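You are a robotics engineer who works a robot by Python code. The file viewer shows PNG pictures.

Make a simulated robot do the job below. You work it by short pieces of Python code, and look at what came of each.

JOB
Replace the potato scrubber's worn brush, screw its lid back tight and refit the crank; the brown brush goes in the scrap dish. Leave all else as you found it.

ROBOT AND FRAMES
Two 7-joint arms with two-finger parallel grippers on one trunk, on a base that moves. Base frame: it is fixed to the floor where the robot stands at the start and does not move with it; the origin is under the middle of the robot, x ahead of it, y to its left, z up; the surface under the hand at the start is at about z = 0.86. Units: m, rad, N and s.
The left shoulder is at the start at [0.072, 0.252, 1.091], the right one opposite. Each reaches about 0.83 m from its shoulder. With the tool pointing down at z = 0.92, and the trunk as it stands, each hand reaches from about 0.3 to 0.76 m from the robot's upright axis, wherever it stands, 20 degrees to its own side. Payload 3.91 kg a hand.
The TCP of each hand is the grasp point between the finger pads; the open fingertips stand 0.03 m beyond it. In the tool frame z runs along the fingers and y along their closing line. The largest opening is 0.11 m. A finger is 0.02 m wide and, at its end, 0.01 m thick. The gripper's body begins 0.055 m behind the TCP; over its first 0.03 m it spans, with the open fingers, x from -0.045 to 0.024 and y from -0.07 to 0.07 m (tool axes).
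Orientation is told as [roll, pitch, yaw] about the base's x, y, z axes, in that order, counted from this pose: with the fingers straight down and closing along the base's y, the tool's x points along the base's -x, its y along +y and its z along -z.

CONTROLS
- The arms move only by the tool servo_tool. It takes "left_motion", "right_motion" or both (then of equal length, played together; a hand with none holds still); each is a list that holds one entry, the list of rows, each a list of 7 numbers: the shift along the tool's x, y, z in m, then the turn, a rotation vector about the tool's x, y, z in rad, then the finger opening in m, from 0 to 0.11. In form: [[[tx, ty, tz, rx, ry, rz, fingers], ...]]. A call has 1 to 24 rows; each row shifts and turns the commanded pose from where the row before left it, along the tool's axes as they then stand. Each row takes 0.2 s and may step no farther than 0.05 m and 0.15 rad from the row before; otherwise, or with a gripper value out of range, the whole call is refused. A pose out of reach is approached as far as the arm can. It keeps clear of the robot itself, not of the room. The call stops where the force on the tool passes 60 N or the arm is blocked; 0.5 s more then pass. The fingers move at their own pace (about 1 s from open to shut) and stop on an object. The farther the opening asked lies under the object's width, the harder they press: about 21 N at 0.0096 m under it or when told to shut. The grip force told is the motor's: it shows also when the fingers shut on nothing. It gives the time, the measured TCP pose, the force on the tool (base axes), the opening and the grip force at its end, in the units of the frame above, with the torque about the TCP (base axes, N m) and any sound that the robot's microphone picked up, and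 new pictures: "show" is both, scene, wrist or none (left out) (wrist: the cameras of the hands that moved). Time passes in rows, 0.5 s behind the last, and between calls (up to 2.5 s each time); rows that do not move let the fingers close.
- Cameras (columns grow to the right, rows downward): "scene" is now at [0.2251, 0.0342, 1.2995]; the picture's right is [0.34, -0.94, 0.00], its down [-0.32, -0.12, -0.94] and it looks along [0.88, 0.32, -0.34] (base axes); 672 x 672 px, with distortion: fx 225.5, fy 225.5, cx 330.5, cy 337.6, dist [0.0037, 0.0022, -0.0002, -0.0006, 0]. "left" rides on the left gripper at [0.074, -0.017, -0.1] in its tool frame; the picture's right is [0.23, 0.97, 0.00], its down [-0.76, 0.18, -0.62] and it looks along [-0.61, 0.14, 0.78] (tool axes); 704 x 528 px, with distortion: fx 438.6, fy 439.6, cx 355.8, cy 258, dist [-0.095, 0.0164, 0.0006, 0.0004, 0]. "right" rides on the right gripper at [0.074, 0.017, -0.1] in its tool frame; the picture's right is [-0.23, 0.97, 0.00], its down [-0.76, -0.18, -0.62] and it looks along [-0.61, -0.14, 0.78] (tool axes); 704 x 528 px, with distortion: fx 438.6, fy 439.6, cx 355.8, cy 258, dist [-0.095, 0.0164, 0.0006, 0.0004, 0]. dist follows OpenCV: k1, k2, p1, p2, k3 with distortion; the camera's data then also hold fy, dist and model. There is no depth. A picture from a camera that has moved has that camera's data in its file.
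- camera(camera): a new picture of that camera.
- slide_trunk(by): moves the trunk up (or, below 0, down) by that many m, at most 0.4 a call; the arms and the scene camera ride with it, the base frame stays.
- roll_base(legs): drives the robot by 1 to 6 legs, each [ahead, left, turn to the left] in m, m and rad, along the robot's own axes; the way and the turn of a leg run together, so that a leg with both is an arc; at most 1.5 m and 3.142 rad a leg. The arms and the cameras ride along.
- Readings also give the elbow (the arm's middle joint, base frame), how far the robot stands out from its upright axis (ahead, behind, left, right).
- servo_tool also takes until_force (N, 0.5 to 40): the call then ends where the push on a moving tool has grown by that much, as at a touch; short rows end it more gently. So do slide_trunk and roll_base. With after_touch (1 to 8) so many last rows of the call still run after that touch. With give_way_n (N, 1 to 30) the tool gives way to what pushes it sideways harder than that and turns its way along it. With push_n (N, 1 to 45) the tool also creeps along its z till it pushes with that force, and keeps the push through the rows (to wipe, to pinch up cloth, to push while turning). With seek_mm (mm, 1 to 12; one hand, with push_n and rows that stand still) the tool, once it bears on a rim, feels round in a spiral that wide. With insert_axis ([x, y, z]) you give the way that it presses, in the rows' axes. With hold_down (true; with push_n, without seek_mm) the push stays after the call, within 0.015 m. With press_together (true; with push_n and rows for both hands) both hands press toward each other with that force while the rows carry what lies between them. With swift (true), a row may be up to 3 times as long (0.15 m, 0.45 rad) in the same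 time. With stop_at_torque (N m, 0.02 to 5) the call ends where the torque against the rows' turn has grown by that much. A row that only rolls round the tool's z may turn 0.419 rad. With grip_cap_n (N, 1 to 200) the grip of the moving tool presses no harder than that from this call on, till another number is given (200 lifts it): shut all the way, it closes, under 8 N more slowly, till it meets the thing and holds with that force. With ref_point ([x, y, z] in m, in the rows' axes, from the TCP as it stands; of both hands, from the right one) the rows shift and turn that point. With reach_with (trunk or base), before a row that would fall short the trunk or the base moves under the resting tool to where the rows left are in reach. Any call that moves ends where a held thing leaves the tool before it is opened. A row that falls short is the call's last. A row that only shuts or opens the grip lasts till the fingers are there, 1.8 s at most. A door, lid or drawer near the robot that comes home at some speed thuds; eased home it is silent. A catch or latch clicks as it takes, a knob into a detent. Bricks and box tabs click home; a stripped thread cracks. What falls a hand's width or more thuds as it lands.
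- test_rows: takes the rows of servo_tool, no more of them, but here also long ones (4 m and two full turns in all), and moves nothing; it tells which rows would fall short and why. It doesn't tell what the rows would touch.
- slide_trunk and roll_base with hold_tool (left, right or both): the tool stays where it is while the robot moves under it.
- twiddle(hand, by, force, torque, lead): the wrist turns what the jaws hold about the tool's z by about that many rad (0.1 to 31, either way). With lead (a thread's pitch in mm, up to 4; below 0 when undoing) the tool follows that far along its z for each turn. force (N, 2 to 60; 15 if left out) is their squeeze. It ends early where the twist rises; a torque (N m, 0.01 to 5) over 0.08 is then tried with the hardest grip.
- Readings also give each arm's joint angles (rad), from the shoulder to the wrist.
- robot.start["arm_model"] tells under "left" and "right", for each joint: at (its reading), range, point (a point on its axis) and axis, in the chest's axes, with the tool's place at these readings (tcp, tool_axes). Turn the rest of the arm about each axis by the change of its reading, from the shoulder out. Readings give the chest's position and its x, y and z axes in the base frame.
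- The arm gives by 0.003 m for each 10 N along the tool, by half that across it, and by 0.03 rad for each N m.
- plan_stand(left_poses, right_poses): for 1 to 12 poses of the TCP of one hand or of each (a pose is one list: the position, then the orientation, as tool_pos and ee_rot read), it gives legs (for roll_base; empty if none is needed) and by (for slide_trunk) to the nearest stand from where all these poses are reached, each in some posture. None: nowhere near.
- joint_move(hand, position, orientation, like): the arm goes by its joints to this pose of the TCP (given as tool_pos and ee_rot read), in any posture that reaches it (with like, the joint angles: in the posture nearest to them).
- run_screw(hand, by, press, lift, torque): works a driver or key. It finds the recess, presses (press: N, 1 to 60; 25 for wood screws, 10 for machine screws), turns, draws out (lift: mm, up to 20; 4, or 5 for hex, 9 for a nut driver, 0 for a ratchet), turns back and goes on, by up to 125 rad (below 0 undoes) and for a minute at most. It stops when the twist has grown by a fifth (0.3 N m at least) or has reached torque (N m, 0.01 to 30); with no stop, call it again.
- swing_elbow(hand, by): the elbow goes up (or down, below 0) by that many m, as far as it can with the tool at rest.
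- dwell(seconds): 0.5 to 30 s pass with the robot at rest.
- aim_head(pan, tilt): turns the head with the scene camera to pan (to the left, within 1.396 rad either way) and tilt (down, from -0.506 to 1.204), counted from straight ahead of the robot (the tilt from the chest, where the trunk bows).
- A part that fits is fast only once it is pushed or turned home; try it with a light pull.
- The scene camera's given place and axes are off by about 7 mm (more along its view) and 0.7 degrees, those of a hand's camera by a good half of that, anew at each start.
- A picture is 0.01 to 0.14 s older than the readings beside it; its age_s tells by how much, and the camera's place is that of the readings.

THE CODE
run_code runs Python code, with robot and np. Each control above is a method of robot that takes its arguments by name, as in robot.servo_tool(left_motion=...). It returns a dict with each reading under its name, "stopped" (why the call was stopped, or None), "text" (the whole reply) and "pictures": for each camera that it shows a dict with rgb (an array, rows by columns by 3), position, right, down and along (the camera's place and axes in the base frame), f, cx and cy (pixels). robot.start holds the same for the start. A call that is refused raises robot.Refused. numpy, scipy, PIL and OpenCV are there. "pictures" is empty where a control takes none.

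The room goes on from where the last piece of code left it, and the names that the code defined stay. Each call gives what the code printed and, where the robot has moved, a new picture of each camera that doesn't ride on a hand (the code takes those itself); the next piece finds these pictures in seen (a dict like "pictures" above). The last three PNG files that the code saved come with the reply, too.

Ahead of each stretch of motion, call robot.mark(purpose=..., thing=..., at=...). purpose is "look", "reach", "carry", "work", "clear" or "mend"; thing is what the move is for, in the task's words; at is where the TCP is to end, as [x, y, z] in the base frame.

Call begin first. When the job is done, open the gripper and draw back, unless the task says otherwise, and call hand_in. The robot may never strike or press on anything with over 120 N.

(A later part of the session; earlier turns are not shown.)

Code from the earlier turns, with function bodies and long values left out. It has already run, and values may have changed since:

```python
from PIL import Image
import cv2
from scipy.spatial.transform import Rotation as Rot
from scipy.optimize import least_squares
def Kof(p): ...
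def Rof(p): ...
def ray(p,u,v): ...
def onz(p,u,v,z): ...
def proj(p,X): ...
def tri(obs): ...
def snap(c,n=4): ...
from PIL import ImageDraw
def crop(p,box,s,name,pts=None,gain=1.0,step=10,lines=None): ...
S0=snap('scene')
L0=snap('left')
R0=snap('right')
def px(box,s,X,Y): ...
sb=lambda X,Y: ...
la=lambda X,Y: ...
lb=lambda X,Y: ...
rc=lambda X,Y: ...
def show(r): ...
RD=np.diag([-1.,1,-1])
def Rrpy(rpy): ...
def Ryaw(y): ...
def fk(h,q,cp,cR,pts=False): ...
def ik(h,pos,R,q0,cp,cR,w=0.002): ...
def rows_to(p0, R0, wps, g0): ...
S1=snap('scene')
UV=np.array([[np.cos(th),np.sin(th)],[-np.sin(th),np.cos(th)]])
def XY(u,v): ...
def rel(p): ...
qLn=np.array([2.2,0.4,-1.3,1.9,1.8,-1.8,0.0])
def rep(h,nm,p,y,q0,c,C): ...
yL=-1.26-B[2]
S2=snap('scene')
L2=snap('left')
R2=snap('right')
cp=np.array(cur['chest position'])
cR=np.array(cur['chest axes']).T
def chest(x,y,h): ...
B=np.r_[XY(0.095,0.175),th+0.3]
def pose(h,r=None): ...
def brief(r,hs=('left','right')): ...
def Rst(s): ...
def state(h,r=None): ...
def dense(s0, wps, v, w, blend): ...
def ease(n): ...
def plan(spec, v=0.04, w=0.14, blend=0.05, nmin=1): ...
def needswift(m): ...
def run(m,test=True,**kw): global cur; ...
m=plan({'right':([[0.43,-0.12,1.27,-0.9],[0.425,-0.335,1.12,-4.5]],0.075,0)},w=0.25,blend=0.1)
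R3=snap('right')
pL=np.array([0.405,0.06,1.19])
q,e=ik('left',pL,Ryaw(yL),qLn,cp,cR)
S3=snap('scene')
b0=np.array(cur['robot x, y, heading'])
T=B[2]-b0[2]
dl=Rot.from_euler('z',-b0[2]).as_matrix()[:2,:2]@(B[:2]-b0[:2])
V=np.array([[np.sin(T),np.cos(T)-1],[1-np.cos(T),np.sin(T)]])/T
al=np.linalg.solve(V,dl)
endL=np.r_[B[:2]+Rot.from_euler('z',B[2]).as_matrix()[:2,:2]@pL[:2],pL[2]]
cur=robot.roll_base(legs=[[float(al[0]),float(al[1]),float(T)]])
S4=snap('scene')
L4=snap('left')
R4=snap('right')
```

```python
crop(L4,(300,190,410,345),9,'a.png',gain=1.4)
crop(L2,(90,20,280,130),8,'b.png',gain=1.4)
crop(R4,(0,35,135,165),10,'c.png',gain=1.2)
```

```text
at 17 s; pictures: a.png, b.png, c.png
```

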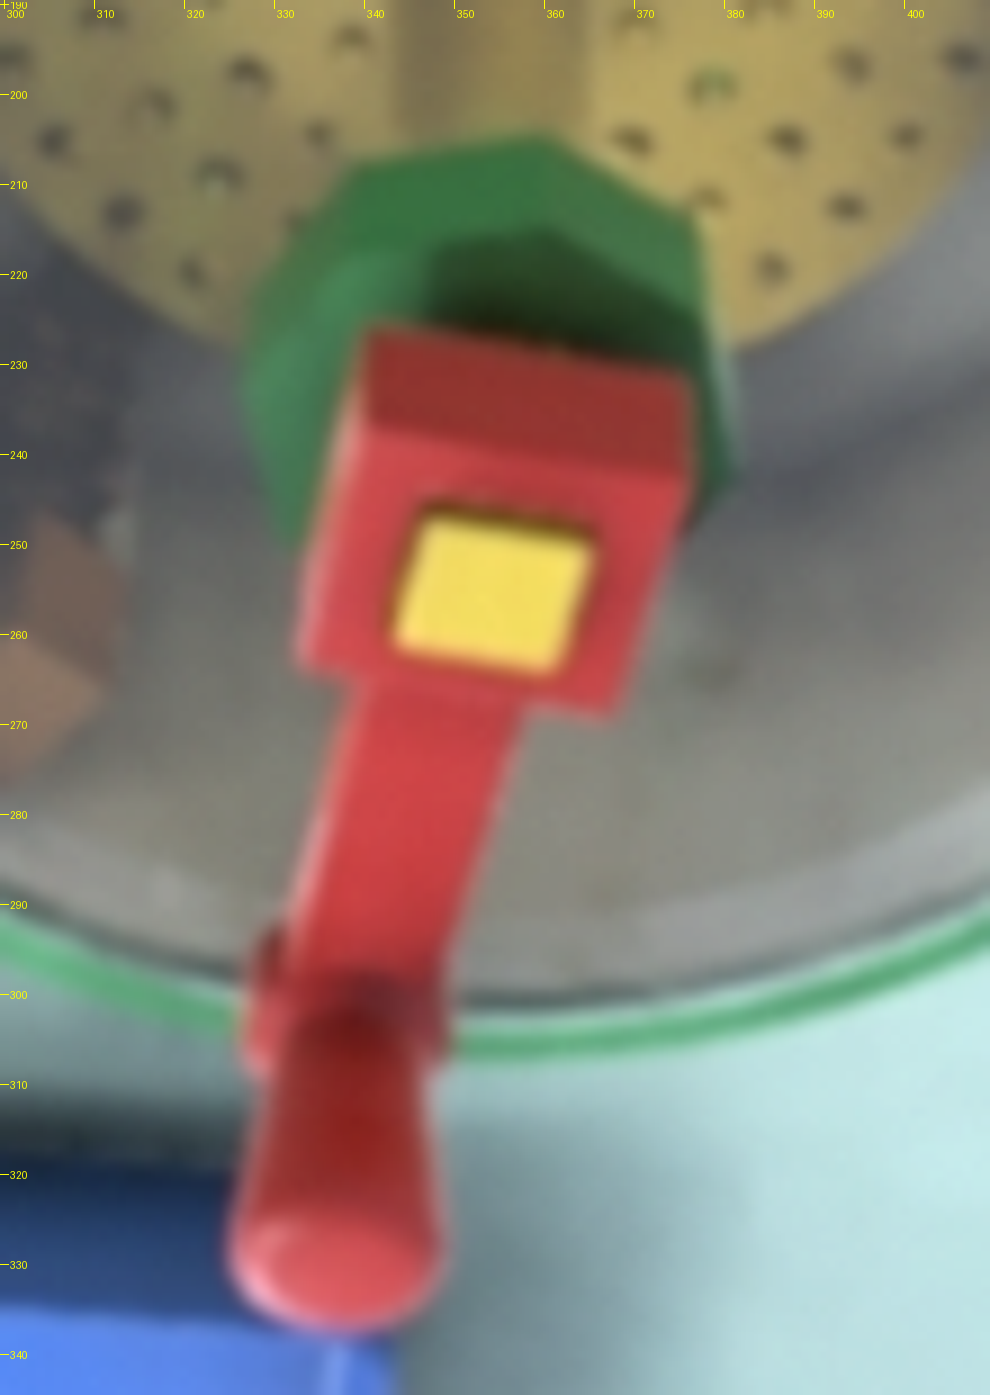

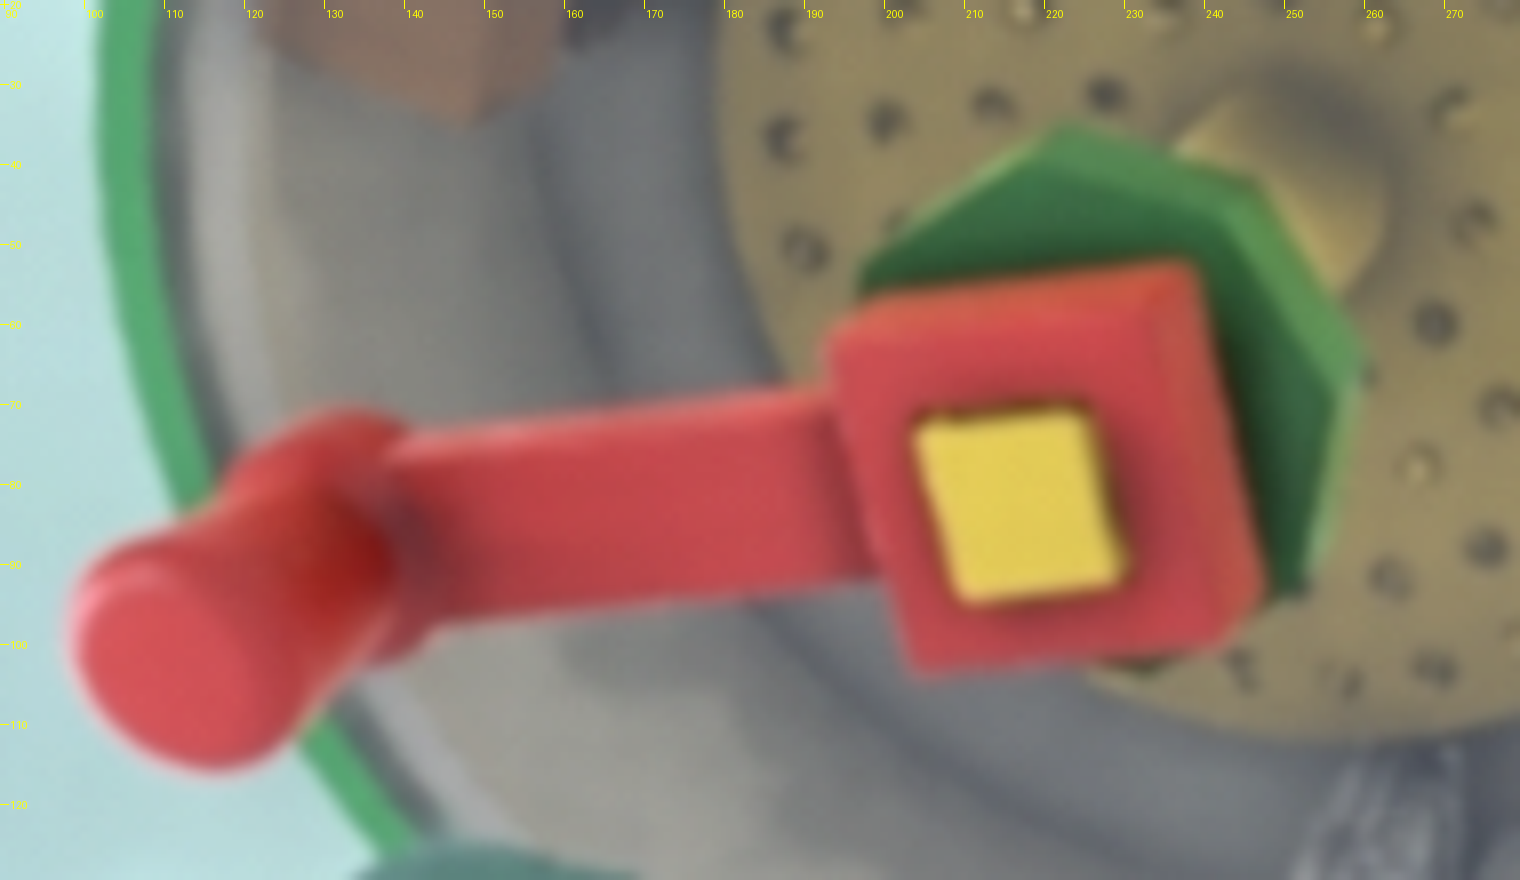

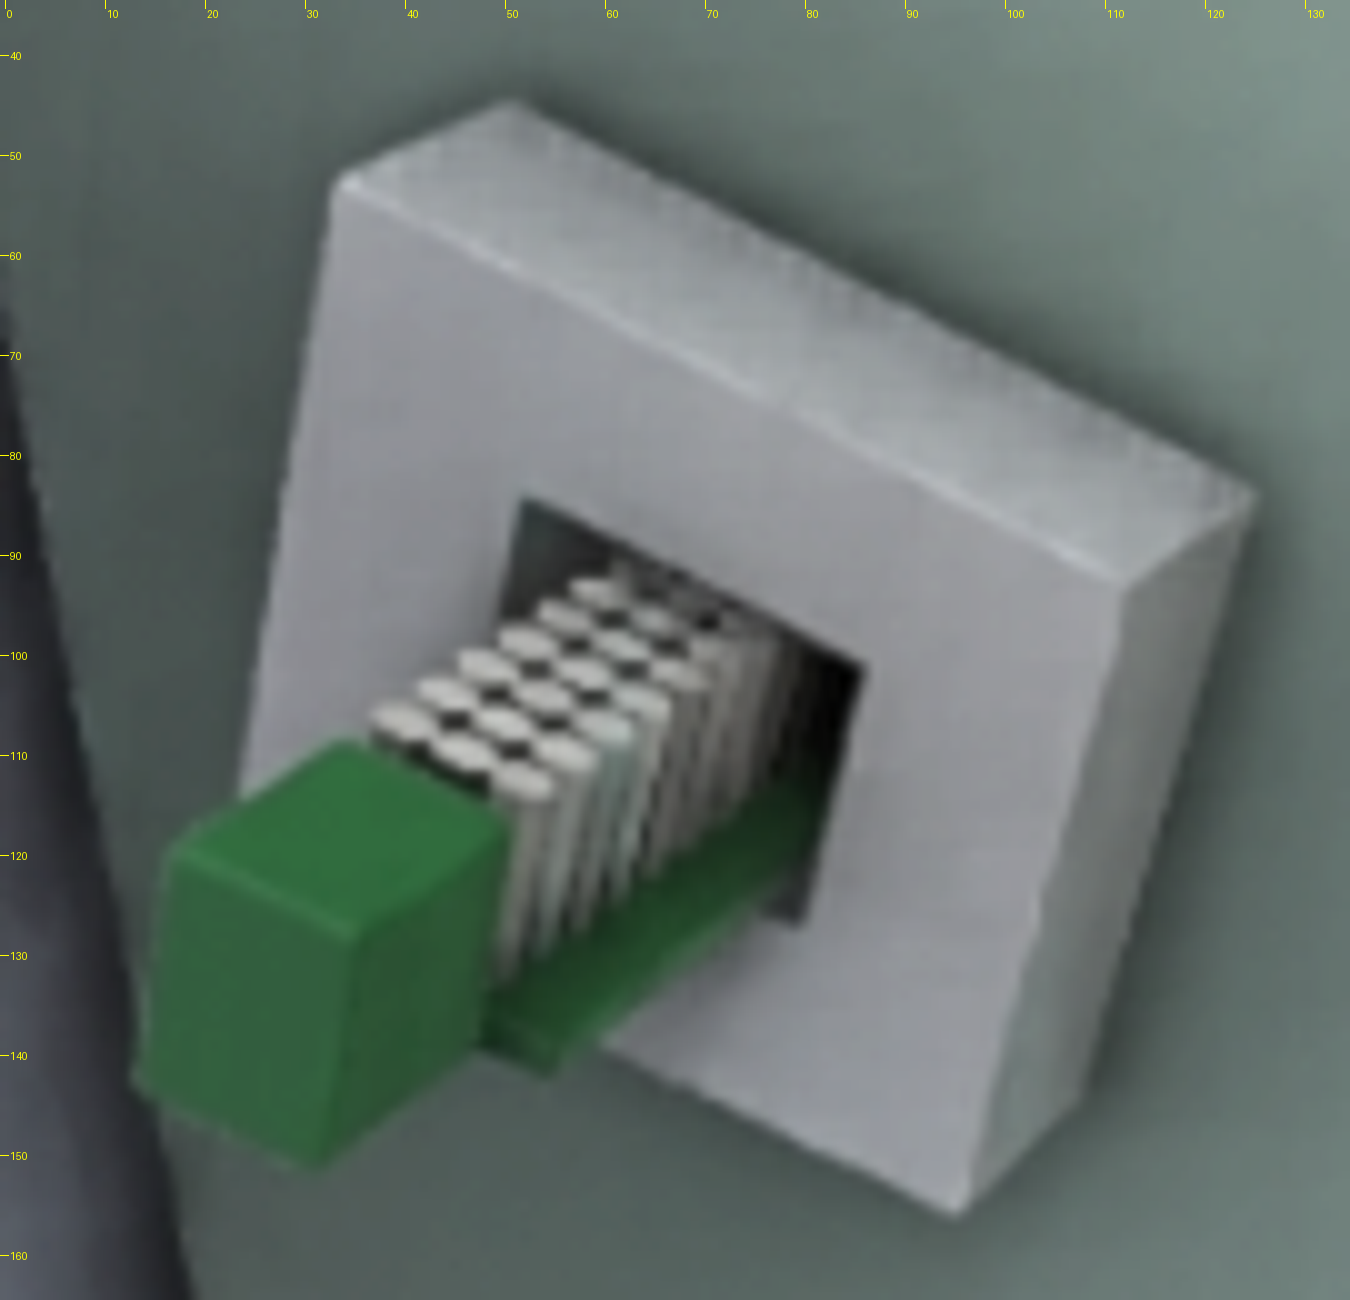

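```python
l4=lambda X,Y:(L4,)+px((300,190),9,X,Y)
l2=lambda X,Y:(L2,)+px((90,20),8,X,Y)
Xs,e=tri([la(838,668),l2(1019,508),l4(492,595)]);print(Xs,e)
Xk,e=tri([la(153,812),l2(164,668),l4(337,1272)]);print(Xk,e,np.arctan2(*(Xk-Xs)[1::-1]))
ycr=float(np.arctan2(*(Xk-Xs)[1::-1]))
tg=[Xs[0],Xs[1],1.058]
robot.mark(purpose='reach',thing='crank',at=[Xs[0],Xs[1],1.027])
ok=run(plan({'left':([[Xs[0],Xs[1],1.10,ycr],[*tg,ycr]],0.052,-1.27)},blend=0.04))
L5=snap('left');S5=snap('scene');c5=cur
crop(L5,(0,0,704,528),2,'a.png',step=50);crop(L5,(270,50,450,290),6,'b.png',gain=1.3)
```

```text
[0.4167 0.3395 0.9972] [0.0027, 0.0005, 0.0022]
[0.4392 0.2686 1.0181] [0.0031, 0.0005, 0.0026] -1.2634717470353047
t 18.6 stopped: None
  left [0.4174, 0.3392, 1.0561] [0.001, 0.002, -1.269] F [0.8, 0.5, 0.3] T [0.03, 0.0, 0.01] w 0.052 g 0.1 q [2.131, -0.031, -1.592, 1.571, 1.758, -1.545, -0.267] elb v 0.485
  > left joints allow a turn about the tool's z of: [2.618, -3.491]
at 19 s; pictures: scene, a.png, b.png
```

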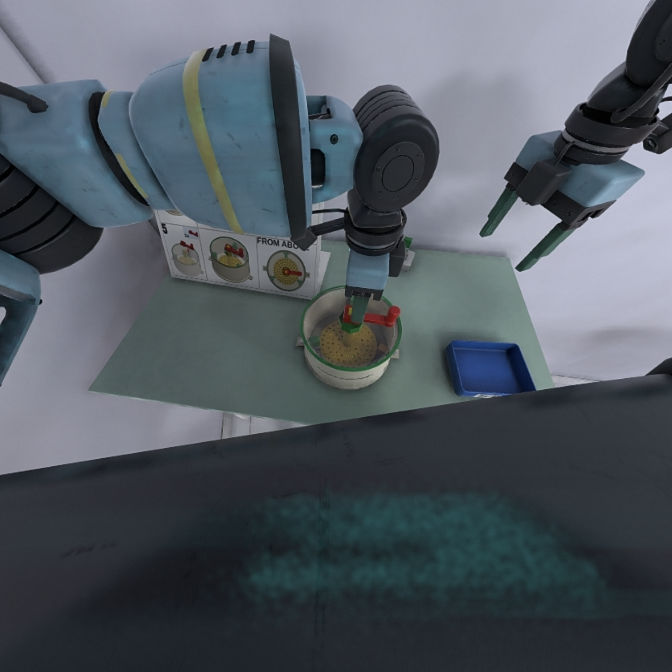

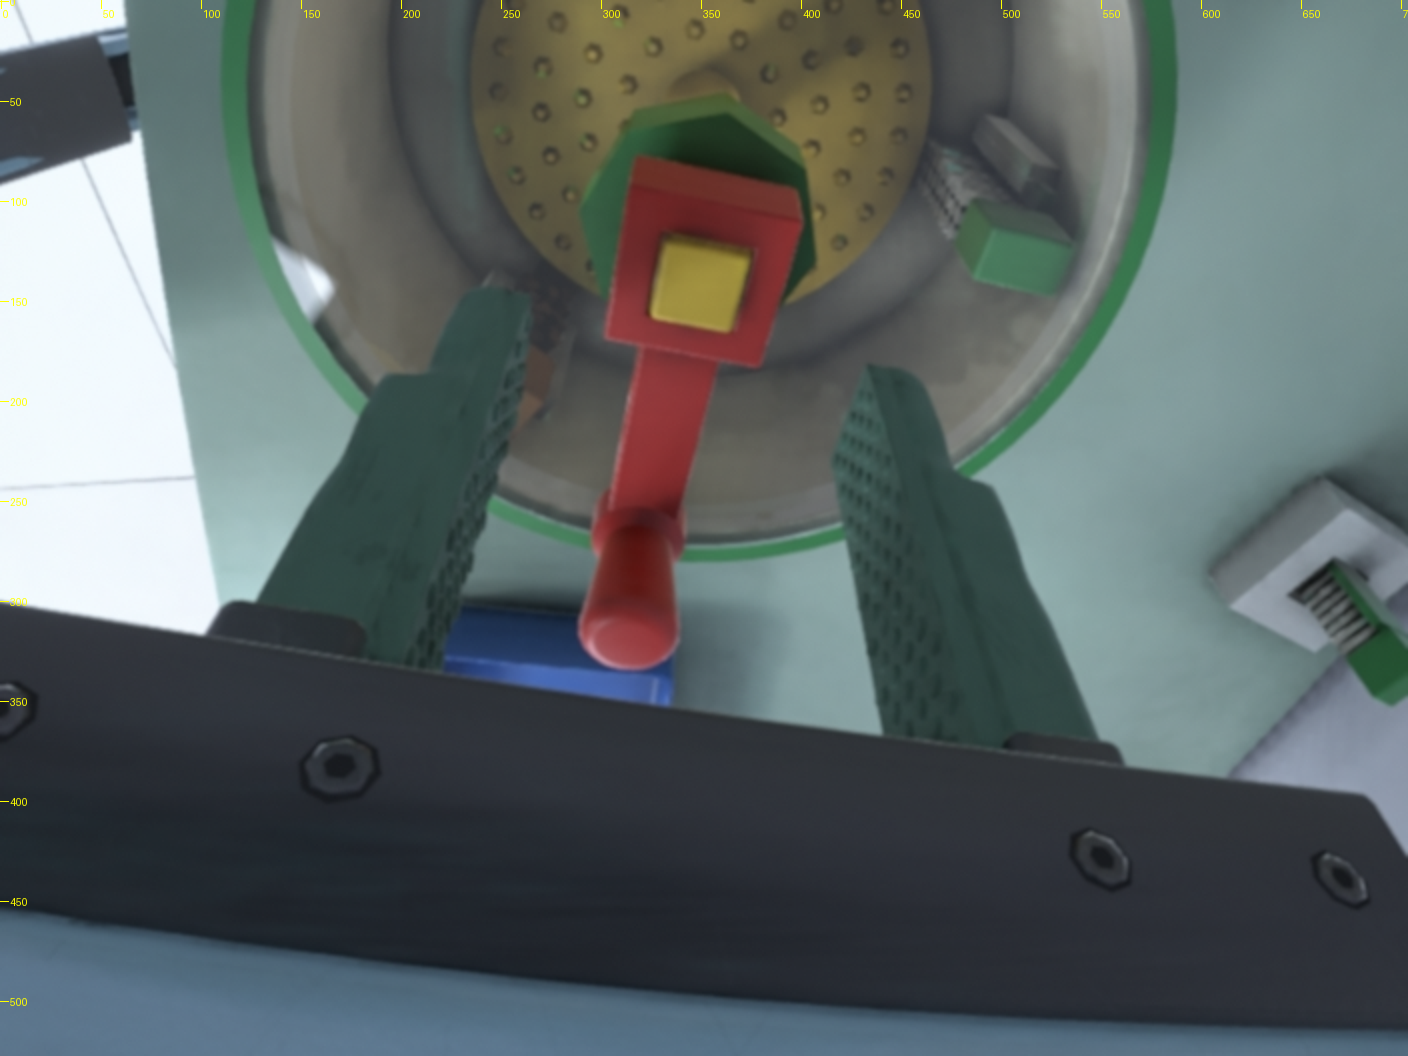

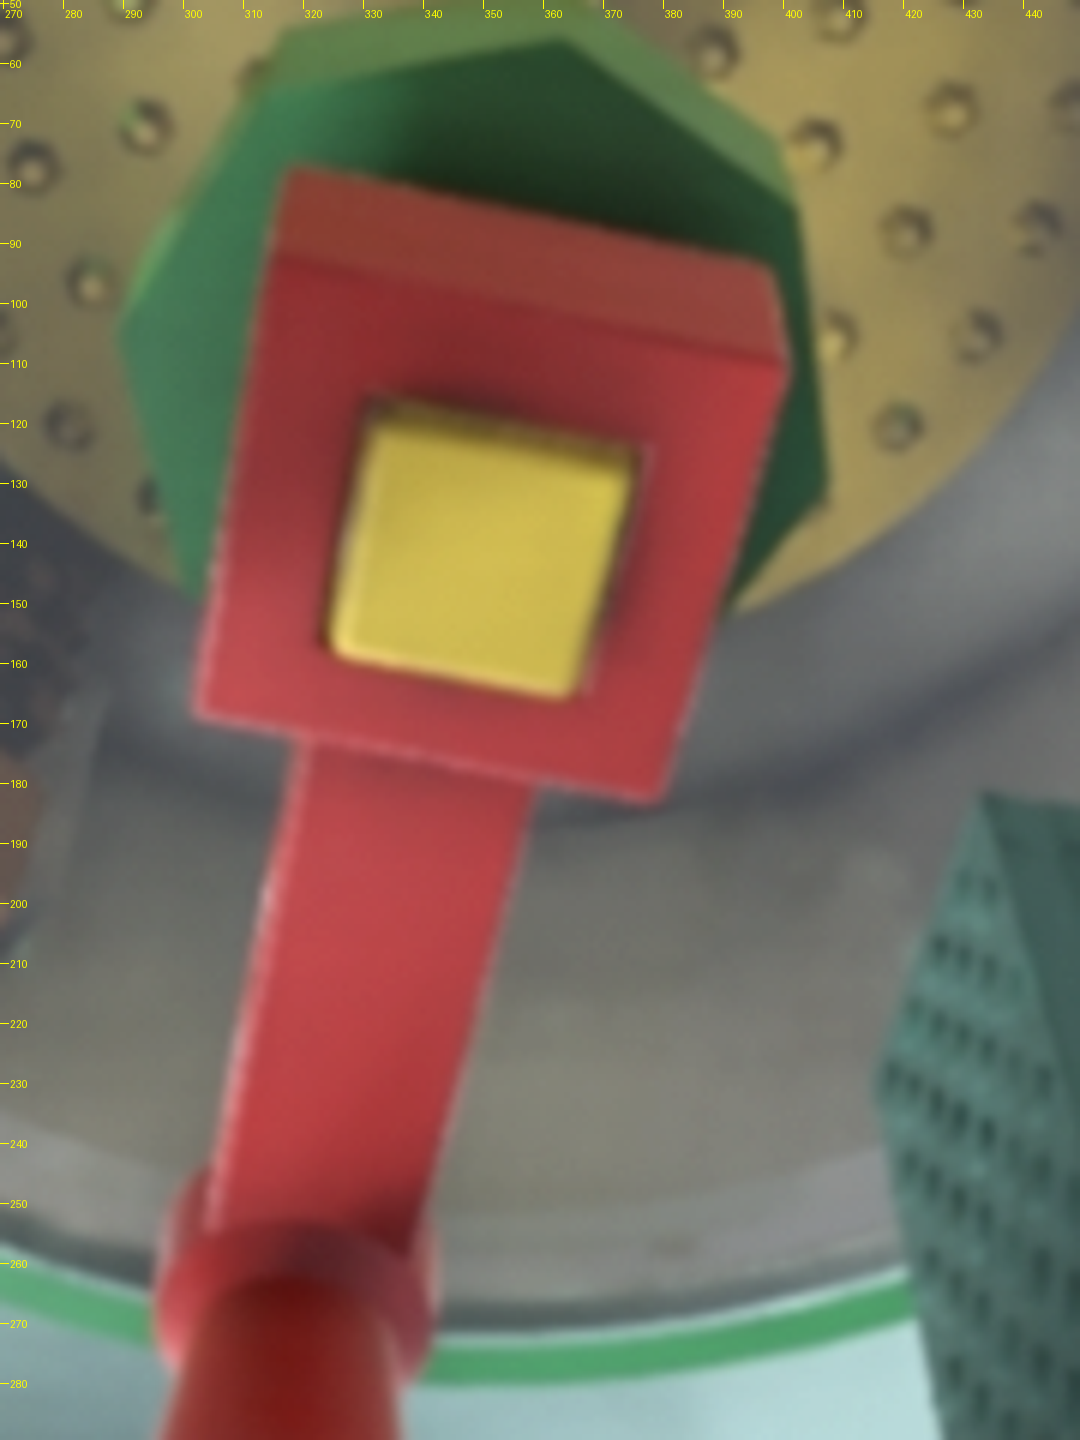

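```python
PI=dict(S0=S0,S1=S1,S2=S2,S3=S3,S4=S4,L0=L0,L2=L2,L4=L4,L5=L5,R0=R0,R2=R2,R3=R3,R4=R4)
l5=lambda X,Y:px((270,50),6,X,Y)
OB={
'shaft':dict(L0=la(838,668)[1:],L2=l2(1019,508)[1:],L4=l4(492,595)[1:],L5=l5(476,568),S0=sb(598,275)[1:],S3=(97.3,333.5),S4=(353,311)),
'knob':dict(L0=la(153,812)[1:],L2=l2(164,668)[1:],L4=l4(337,1272)[1:],L5=(314,316),R0=rc(1103,614)[1:],R2=(627.5,56),S0=sb(900,235)[1:]),
'hubNL':dict(L0=la(930,515)[1:],L5=l5(268,252),L4=l4(362,428)[1:],S0=sb(497,340)[1:]),
'hubFL':dict(L0=la(1003,773)[1:],L5=l5(793,365),L4=l4(698,482)[1:],S0=sb(585,231)[1:],L2=l2(1222,648)[1:]),
'hubNR':dict(L0=la(673,542)[1:],L5=l5(190,718),L4=l4(294,667)[1:],S0=sb(628,348)[1:],L2=l2(824,338)[1:]),
'hubFR':dict(L5=l5(660,806),L4=l4(616,722)[1:],L2=l2(912,682)[1:]),
'hubNLb':dict(L0=la(975,466)[1:],L5=l5(287,160),L4=l4(367,322)[1:],L2=l2(1192,256)[1:]),
'boltL':dict(L0=(373.3,48.9),L2=(370,27),L4=(379.2,66.3)),
'boltR':dict(R0=rc(212,406)[1:],R2=(532,37.3),R4=(420,199),S0=sb(1140,710)[1:]),
'card':dict(L0=(365,190),L2=(363.5,150),L4=(499.5,112)),
'tcorner':dict(R0=(194,78),R2=(215.5,56),R3=(400,237),S3=(370,351),S2=(494,636)),
'holdNR':dict(R4=(111.8,93.2),L5=(614,303),L2=(187.5,274),S0=(304,406.8),S1=(313,382.3)),
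'holdFR':dict(R4=(32.8,52.3),L5=(656.5,325.5),L2=(189,307)),
'holdNL':dict(R4=(95.3,156.5),L5=(673,254),L2=(236,280),S0=(285,402.8),S1=(294,378.3)),
'holdNRb':dict(R4=(125.3,83.5),L5=(604.5,288),S0=(305,414),S1=(313.5,389.3)),
}
def montage(items,name,hw=12,s=8,cols=7):
    W=2*hw*s;rows=-(-len(items)//cols);M=Image.new('RGB',(cols*(W+4),rows*(W+4)))
    for i,(lab,p,u,v) in enumerate(items):
        A=np.array([[1/s,0,u-hw+.5/s],[0,1/s,v-hw+.5/s]])
        a=cv2.warpAffine(p['rgb'],A,(W,W),flags=cv2.INTER_CUBIC|cv2.WARP_INVERSE_MAP,borderMode=cv2.BORDER_REPLICATE).astype(float)
        lo,hi=np.percentile(a,[.5,99.5]);a=np.clip((a-lo)/(hi-lo+1)*235+10,0,255).astype(np.uint8)
        im=Image.fromarray(a);d=ImageDraw.Draw(im);c=W/2
        d.line([c-8,c,c+8,c],fill=(255,0,255));d.line([c,c-8,c,c+8],fill=(255,0,255));d.text((2,2),lab,fill=(0,255,255))
        M.paste(im,((i%cols)*(W+4),(i//cols)*(W+4)))
    M.save(name)
its=[(k+' '+n,PI[n],*uv) for k in OB for n,uv in OB[k].items()]
montage(its[:35],'a.png');montage(its[35:],'b.png')
FT=[('L4',.11,1,-1,(170,130)),('L4',.11,-1,-1,(171.5,184)),('L4',.11,1,1,(514.5,199.5)),('L4',.11,-1,1,(492,243)),
    ('L5',.052,1,-1,(264.5,147)),('L5',.052,1,1,(433,181.3)),('L5',.052,-1,1,(415,229)),
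    ('R2',.11,1,-1,(187.5,199)),('R2',.11,-1,-1,(210,241)),('R2',.11,1,1,(513,129.5)),('R2',.11,-1,1,(514,184)),
    ('R4',.075,1,-1,(233.5,188)),('R4',.075,-1,-1,(253.5,232)),('R4',.075,1,1,(458,140.5)),('R4',.075,-1,1,(462,193))]
montage([(f'{n} {a} {b}',PI[n],*uv) for n,w,a,b,uv in FT],'c.png')
```

```text
at 19 s; pictures: a.png, b.png, c.png
```

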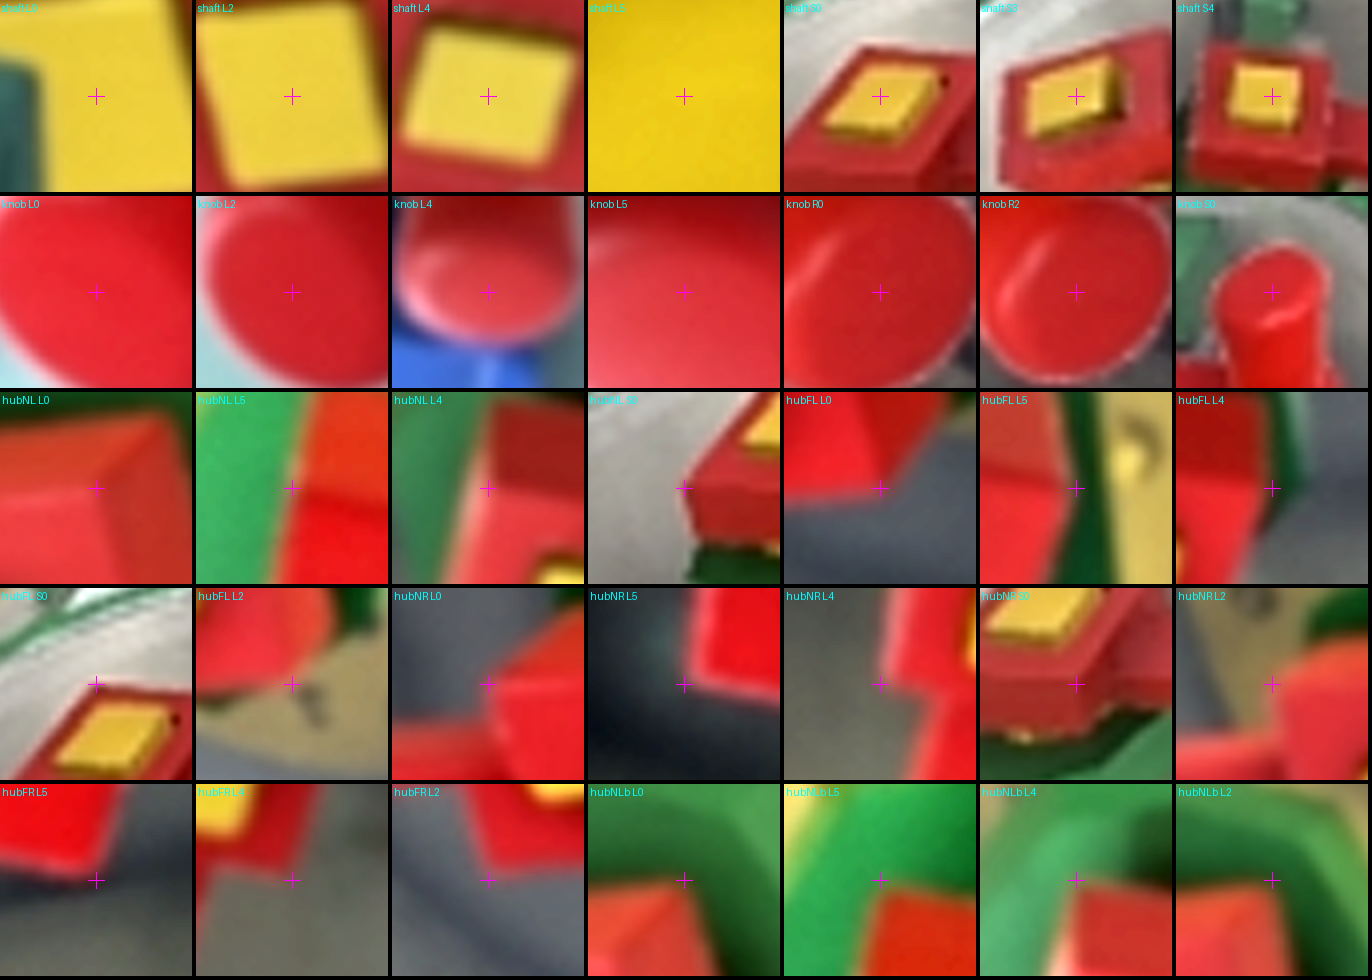

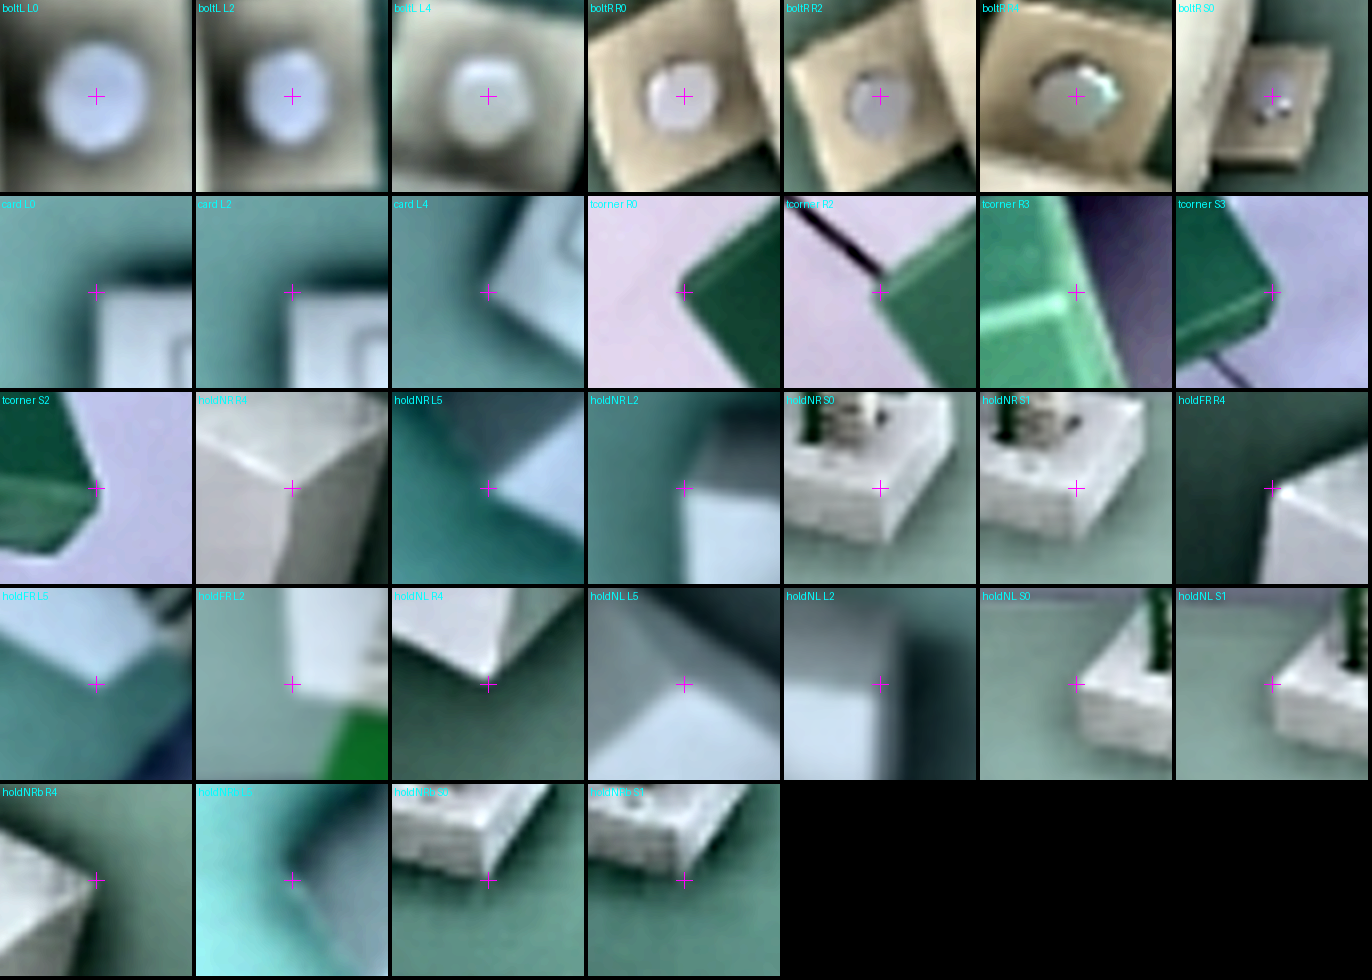

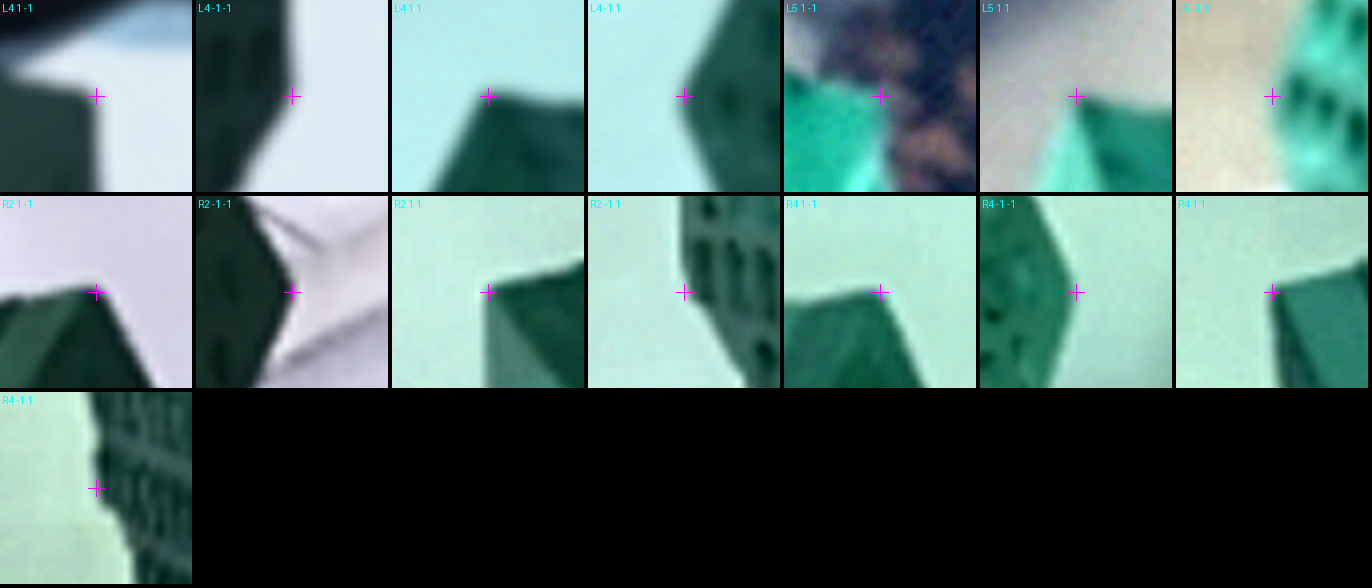

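```python
OB['shaft']['S3']=(96.3,333.5);OB['shaft']['S4']=(352.1,310.6);OB['tcorner']['R3']=(399.3,237.3);OB['holdFR']['L2']=(189.3,308.3);OB['card']['L0']=(365,189.3)
# nominal mounts in tool frame
MT={}
for h,p,r in [('left',L5,c5),('right',R4,c5)]:
    t,R=pose(h,r);MT[h[0].upper()]=(R.T@(p['position']-t),R.T@Rof(p));print(MT[h[0].upper()])
def corr(p,d,od=None):
    q=dict(p);R=Rof(p);U,_,Vt=np.linalg.svd(R);R=U@Vt
    pos=np.array(p['position'])+R@d[:3];R=R@Rot.from_rotvec(d[3:6]).as_matrix()
    if od is not None:
        Z=Rot.from_euler('z',od[2]).as_matrix();pos=Z@pos+[od[0],od[1],0];R=Z@R
    q['position']=pos;q['right'],q['down'],q['along']=R.T;return q
def toolcam(c,d):
    t,R=MT[c];q=dict(L5);q['position']=t;q['right'],q['down'],q['along']=R.T;return corr(q,d)
def pre(n): return int(n[1:])<4
def BA(odo=0.003,verbose=True):
    global CAL,PT,TIP,OD
    ks=list(OB);X0=np.array([tri([(PI[n],*uv) for n,uv in OB[k].items()])[0] for k in ks]);ns=list(PI)
    def unpack(x): return dict(L=x[:6],R=x[6:12],S=x[12:18]),x[18:21],x[21:25],x[25:25+3*len(ks)].reshape(-1,3),x[25+3*len(ks):].reshape(-1,6)
    def f(x,lab=False):
        C,od,tp,X,N=unpack(x);cams={n:corr(PI[n],C[n[0]]+N[i],od if pre(n) else None) for i,n in enumerate(ns)};r=[];L=[]
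        for k,Xk in zip(ks,X):
            for n,uv in OB[k].items(): r.append((proj(cams[n],Xk)[0]-uv)/0.5);L.append(k+' '+n)
        for n,w,a,b,uv in FT:
            r.append((proj(toolcam(n[0],C[n[0]]),[a*(0.01+tp[0])+tp[3],b*(w/2+tp[1]),0.03+tp[2]])[0]-uv)/0.8);L.append(f'tip {n} {a} {b}')
        if lab: return L,r
        pr=[C['L']/np.repeat([.003,.005],3),C['R']/np.repeat([.003,.005],3),C['S']/np.repeat([.006,.01],3),od/odo,tp/[.001,.0005,.001,.0003],(N/np.repeat([.0002,.0005],3)).ravel()]
        return np.concatenate(r+pr)
    s=least_squares(f,np.r_[np.zeros(25),X0.ravel(),np.zeros(6*len(ns))],x_scale=.001,loss='soft_l1',f_scale=2)
    CAL,OD,TIP,X,N=unpack(s.x);PT=dict(zip(ks,X));sd=np.sqrt(np.diag(np.linalg.inv(s.jac.T@s.jac)))
    print('cost',round(s.cost,1),CAL,'od',OD,'tip',TIP)
    if verbose:
        for i,k in enumerate(ks): print(k,PT[k],sd[25+3*i:28+3*i])
        L,r=f(s.x,True);print([(l,(a*.5).round(1)) for l,a in zip(L,r) if np.abs(a).max()>2.2])
BA(1e-5,False);print(PT['shaft']);BA()
```

```text
(array([ 0.0756, -0.0157, -0.1013]), array([[ 0.2283, -0.7608, -0.6076],
       [ 0.9736,  0.1791,  0.1417],
       [ 0.0009, -0.6238,  0.7816]]))
(array([ 0.0736,  0.017 , -0.0993]), array([[-0.2275, -0.7621, -0.6062],
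       [ 0.9738, -0.1797, -0.1396],
       [-0.0027, -0.6221,  0.7829]]))
cost 84.3 {'L': array([ 0.0014, -0.0011,  0.0071, -0.008 ,  0.0025,  0.0099]), 'R': array([ 0.0028,  0.0003, -0.0024, -0.0091, -0.0028, -0.0023]), 'S': array([ 0.0001, -0.0061,  0.0035, -0.0044,  0.0025, -0.0049])} od [-0.  0.  0.] tip [-0.0003  0.0011  0.      0.0005]
[0.4141 0.3479 1.009 ]
cost 80.0 {'L': array([ 0.0012, -0.0011,  0.0076, -0.0088,  0.0027,  0.0088]), 'R': array([ 0.0029,  0.0004, -0.002 , -0.0093, -0.0029, -0.0009]), 'S': array([ 0.0006, -0.0062,  0.0042, -0.0045,  0.0022, -0.0039])} od [-0.0015  0.0003 -0.001 ] tip [-0.0004  0.001   0.0001  0.0003]
shaft [0.4139 0.3476 1.0088] [0.0003 0.0005 0.001 ]
knob [0.4359 0.2793 1.0245] [0.0003 0.0004 0.001 ]
hubNL [0.3955 0.357  1.0065] [0.0003 0.0004 0.0011]
hubFL [0.424  0.3658 1.0059] [0.0004 0.0004 0.0011]
hubNR [0.4042 0.3292 1.0053] [0.0003 0.0005 0.0011]
hubFR [0.4326 0.3382 1.0058] [0.0006 0.0008 0.0017]
hubNLb [0.3952 0.3576 0.9916] [0.0003 0.0005 0.0013]
boltL [0.3817 0.4536 0.864 ] [0.0007 0.0005 0.0026]
boltR [0.4477 0.2417 0.8684] [0.0005 0.0006 0.0014]
card [0.5075 0.4771 0.8627] [0.0012 0.0006 0.0025]
tcorner [ 0.3833 -0.1421  0.8601] [0.0009 0.0006 0.0015]
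holdNR [0.7171 0.289  0.8857] [0.0007 0.0006 0.0012]
holdFR [0.7803 0.29   0.8856] [0.0009 0.0007 0.0013]
holdNL [0.7153 0.3522 0.8856] [0.0008 0.0007 0.0012]
holdNRb [0.7164 0.2877 0.8649] [0.0008 0.0007 0.0013]
[('knob L4', array([ 0.3, -1.2])), ('knob L5', array([-0.5,  1.8])), ('hubFL L0', array([1.1, 0.4])), ('holdNL L2', array([-0.5,  1.7])), ('holdNRb L5', array([-1.7, -0.3])), ('tip R2 -1 1', array([-0.1, -1.4]))]
at 19 s; pictures: none, as the robot has not moved
```

```python
def mount(sg):
    a=np.arcsin(0.2269)*sg;b=np.arctan2(0.6235,0.7818)
    rad=np.array([np.cos(a),-np.sin(a),0]);rt=np.array([np.sin(a),np.cos(a),0]);al=-np.sin(b)*rad+[0,0,np.cos(b)]
    return 0.076*rad+[0,0,-0.1],np.stack([rt,np.cross(al,rt),al],1)
MT={'L':mount(1),'R':mount(-1)}
def tcp_from(p,c):
    t,Rm=MT[c];U,_,Vt=np.linalg.svd(Rof(p));R=U@Vt@Rm.T;return np.array(p['position'])-R@t,R
def rpy(R): return Rot.from_matrix(R@RD).as_euler('xyz')
for n in ['L0','L2','L4','L5','R0','R2','R3','R4']:
    t,R=tcp_from(PI[n],n[0]);print(n,t,rpy(R))
print('commanded shift',np.array(tg)-[0.3365, 0.4729, 1.1908],'camera shift',tcp_from(L5,'L')[0]-tcp_from(L4,'L')[0])
print('fk',fk('left',cur['left_joint angles'],np.array(cur['chest position']),np.array(cur['chest axes']).T)[0])
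del OB['knob']['L5']
BA(1e-5,False);print(PT['shaft']);BA(0.001)
```

```text
L0 [0.3749 0.4338 1.1352] [-0.0015  0.0003  0.0005]
L2 [0.3749 0.4351 1.2221] [-0.0026  0.0032  0.0015]
L4 [0.3365 0.4747 1.1911] [ 0.0038  0.0038 -1.2686]
L5 [0.4184 0.3411 1.0574] [ 0.0002  0.0014 -1.2675]
R0 [0.3636 0.0414 1.2401] [-0.0007 -0.0015  0.0005]
R2 [0.3637 0.0431 1.328 ] [0.0001 0.0013 0.0006]
R3 [ 0.4256 -0.3338  1.1196] [-0.0083 -0.0026  1.7834]
R4 [0.575  0.1586 1.1191] [-0.005  -0.0029  2.3804]
commanded shift [ 0.0802 -0.1334 -0.1328] camera shift [ 0.0819 -0.1336 -0.1337]
fk [0.4177 0.3398 1.0565]
cost 70.0 {'L': array([ 0.0034, -0.0006,  0.0064, -0.0066, -0.0006,  0.0076]), 'R': array([ 0.0033,  0.0008, -0.0012, -0.0072, -0.0038, -0.0013]), 'S': array([ 0.0007, -0.0065,  0.0044, -0.0061,  0.0015, -0.0042])} od [ 0. -0. -0.] tip [-0.0004  0.0009 -0.0002  0.    ]
[0.4148 0.3481 1.0082]
cost 69.7 {'L': array([ 0.0035, -0.0006,  0.0063, -0.0065, -0.0005,  0.0079]), 'R': array([ 0.0033,  0.0008, -0.0013, -0.0073, -0.0038, -0.0016]), 'S': array([ 0.0006, -0.0066,  0.0043, -0.0061,  0.0014, -0.0045])} od [ 0.0003  0.0001 -0.0001] tip [-0.0004  0.0009 -0.0002  0.0001]
shaft [0.4149 0.3483 1.0083] [0.0004 0.0004 0.001 ]
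knob [0.4369 0.2792 1.0247] [0.0004 0.0004 0.001 ]
hubNL [0.3964 0.3577 1.0059] [0.0003 0.0004 0.0011]
hubFL [0.4252 0.3665 1.0052] [0.0004 0.0004 0.0011]
hubNR [0.4052 0.3296 1.0048] [0.0004 0.0005 0.0011]
hubFR [0.4338 0.3386 1.005 ] [0.0006 0.0008 0.0017]
hubNLb [0.396  0.3584 0.991 ] [0.0004 0.0005 0.0013]
boltL [0.3822 0.4546 0.8618] [0.0007 0.0005 0.0026]
boltR [0.4484 0.2415 0.8687] [0.0005 0.0006 0.0014]
card [0.5088 0.4782 0.8607] [0.0012 0.0006 0.0026]
tcorner [ 0.385  -0.1421  0.8594] [0.0007 0.0006 0.0014]
holdNR [0.7175 0.2894 0.8853] [0.0007 0.0006 0.0012]
holdFR [0.7809 0.2905 0.8851] [0.0009 0.0007 0.0013]
holdNL [0.7158 0.3529 0.8851] [0.0008 0.0007 0.0012]
holdNRb [0.7169 0.2883 0.8641] [0.0008 0.0007 0.0013]
[('hubFL L0', array([1.2, 0.4])), ('holdNL L2', array([-0.3,  1.2])), ('holdNRb L5', array([-1.8, -0.3])), ('tip R2 -1 1', array([-0.2, -1.1]))]
at 19 s; pictures: none, as the robot has not moved
```

```python
def best(h,r=None):
    r=r or cur
    p=robot.camera(camera=h)['pictures'][h];t1,R1=tcp_from(p,h[0].upper())
    t0,R0_=np.array(r[h+'_tool_pos']),Rrpy(r[h+'_ee_rot'])
    t2,R2_=fk(h,r[h+'_joint angles'],np.array(r['chest position']),np.array(r['chest axes']).T)
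    LOG.append((h,r['time'],t0,t1,t2,rpy(R0_),rpy(R1),rpy(R2_)))
    return (t0+t1+t2)/3,Rot.from_matrix([R0_,R1,R2_]).mean().as_matrix()
LOG=[]
_pc={}
def pose(h,r=None):
    if r is not None and r is not cur: return np.array(r[h+'_tool_pos'],float),Rrpy(r[h+'_ee_rot'])
    k=(h,cur['time'])
    if k not in _pc: _pc[k]=best(h)
    return _pc[k][0].copy(),_pc[k][1].copy()
AX=np.array([0.4150,0.3481]);ycr=-1.266
robot.mark(purpose='reach',thing='crank',at=[*AX,1.023])
m=plan({'left':([[*AX,1.042,ycr],[*AX,1.023,ycr]],0.052,ycr)},v=0.015,blend=0.01)
m['left_motion'][0].append([0,0,0,0,0,0,0.0])
ok=run(m)
print(state('left'),LOG[-1])
crank_grip=pose('left')
L6=snap('left');S6=snap('scene')
crop(L6,(200,90,500,370),4,'a.png',gain=1.3,step=20);crop(S6,(295,270,415,395),9,'b.png',gain=1.4)
```

```text
t 20.4 stopped: None
  left [0.4149, 0.3484, 1.0232] [0.002, 0.001, -1.26] F [0.1, 0.3, -0.4] T [-0.02, -0.03, -0.03] w 0.0297 g 20.7 q [2.079, -0.007, -1.634, 1.607, 1.702, -1.504, -0.251] elb v 0.494
  > left joints allow a turn about the tool's z of: [2.618, -3.316]
[ 0.4148  0.3486  1.0234 -1.2591  0.0023 -0.0015] ('left', 20.4, array([0.4149, 0.3484, 1.0232]), array([0.4149, 0.3493, 1.0232]), array([0.4147, 0.348 , 1.0239]), array([ 0.002,  0.001, -1.26 ]), array([ 0.0017,  0.0019, -1.2582]), array([ 0.0026,  0.0023, -1.2589]))
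at 20 s; pictures: scene, a.png, b.png
```

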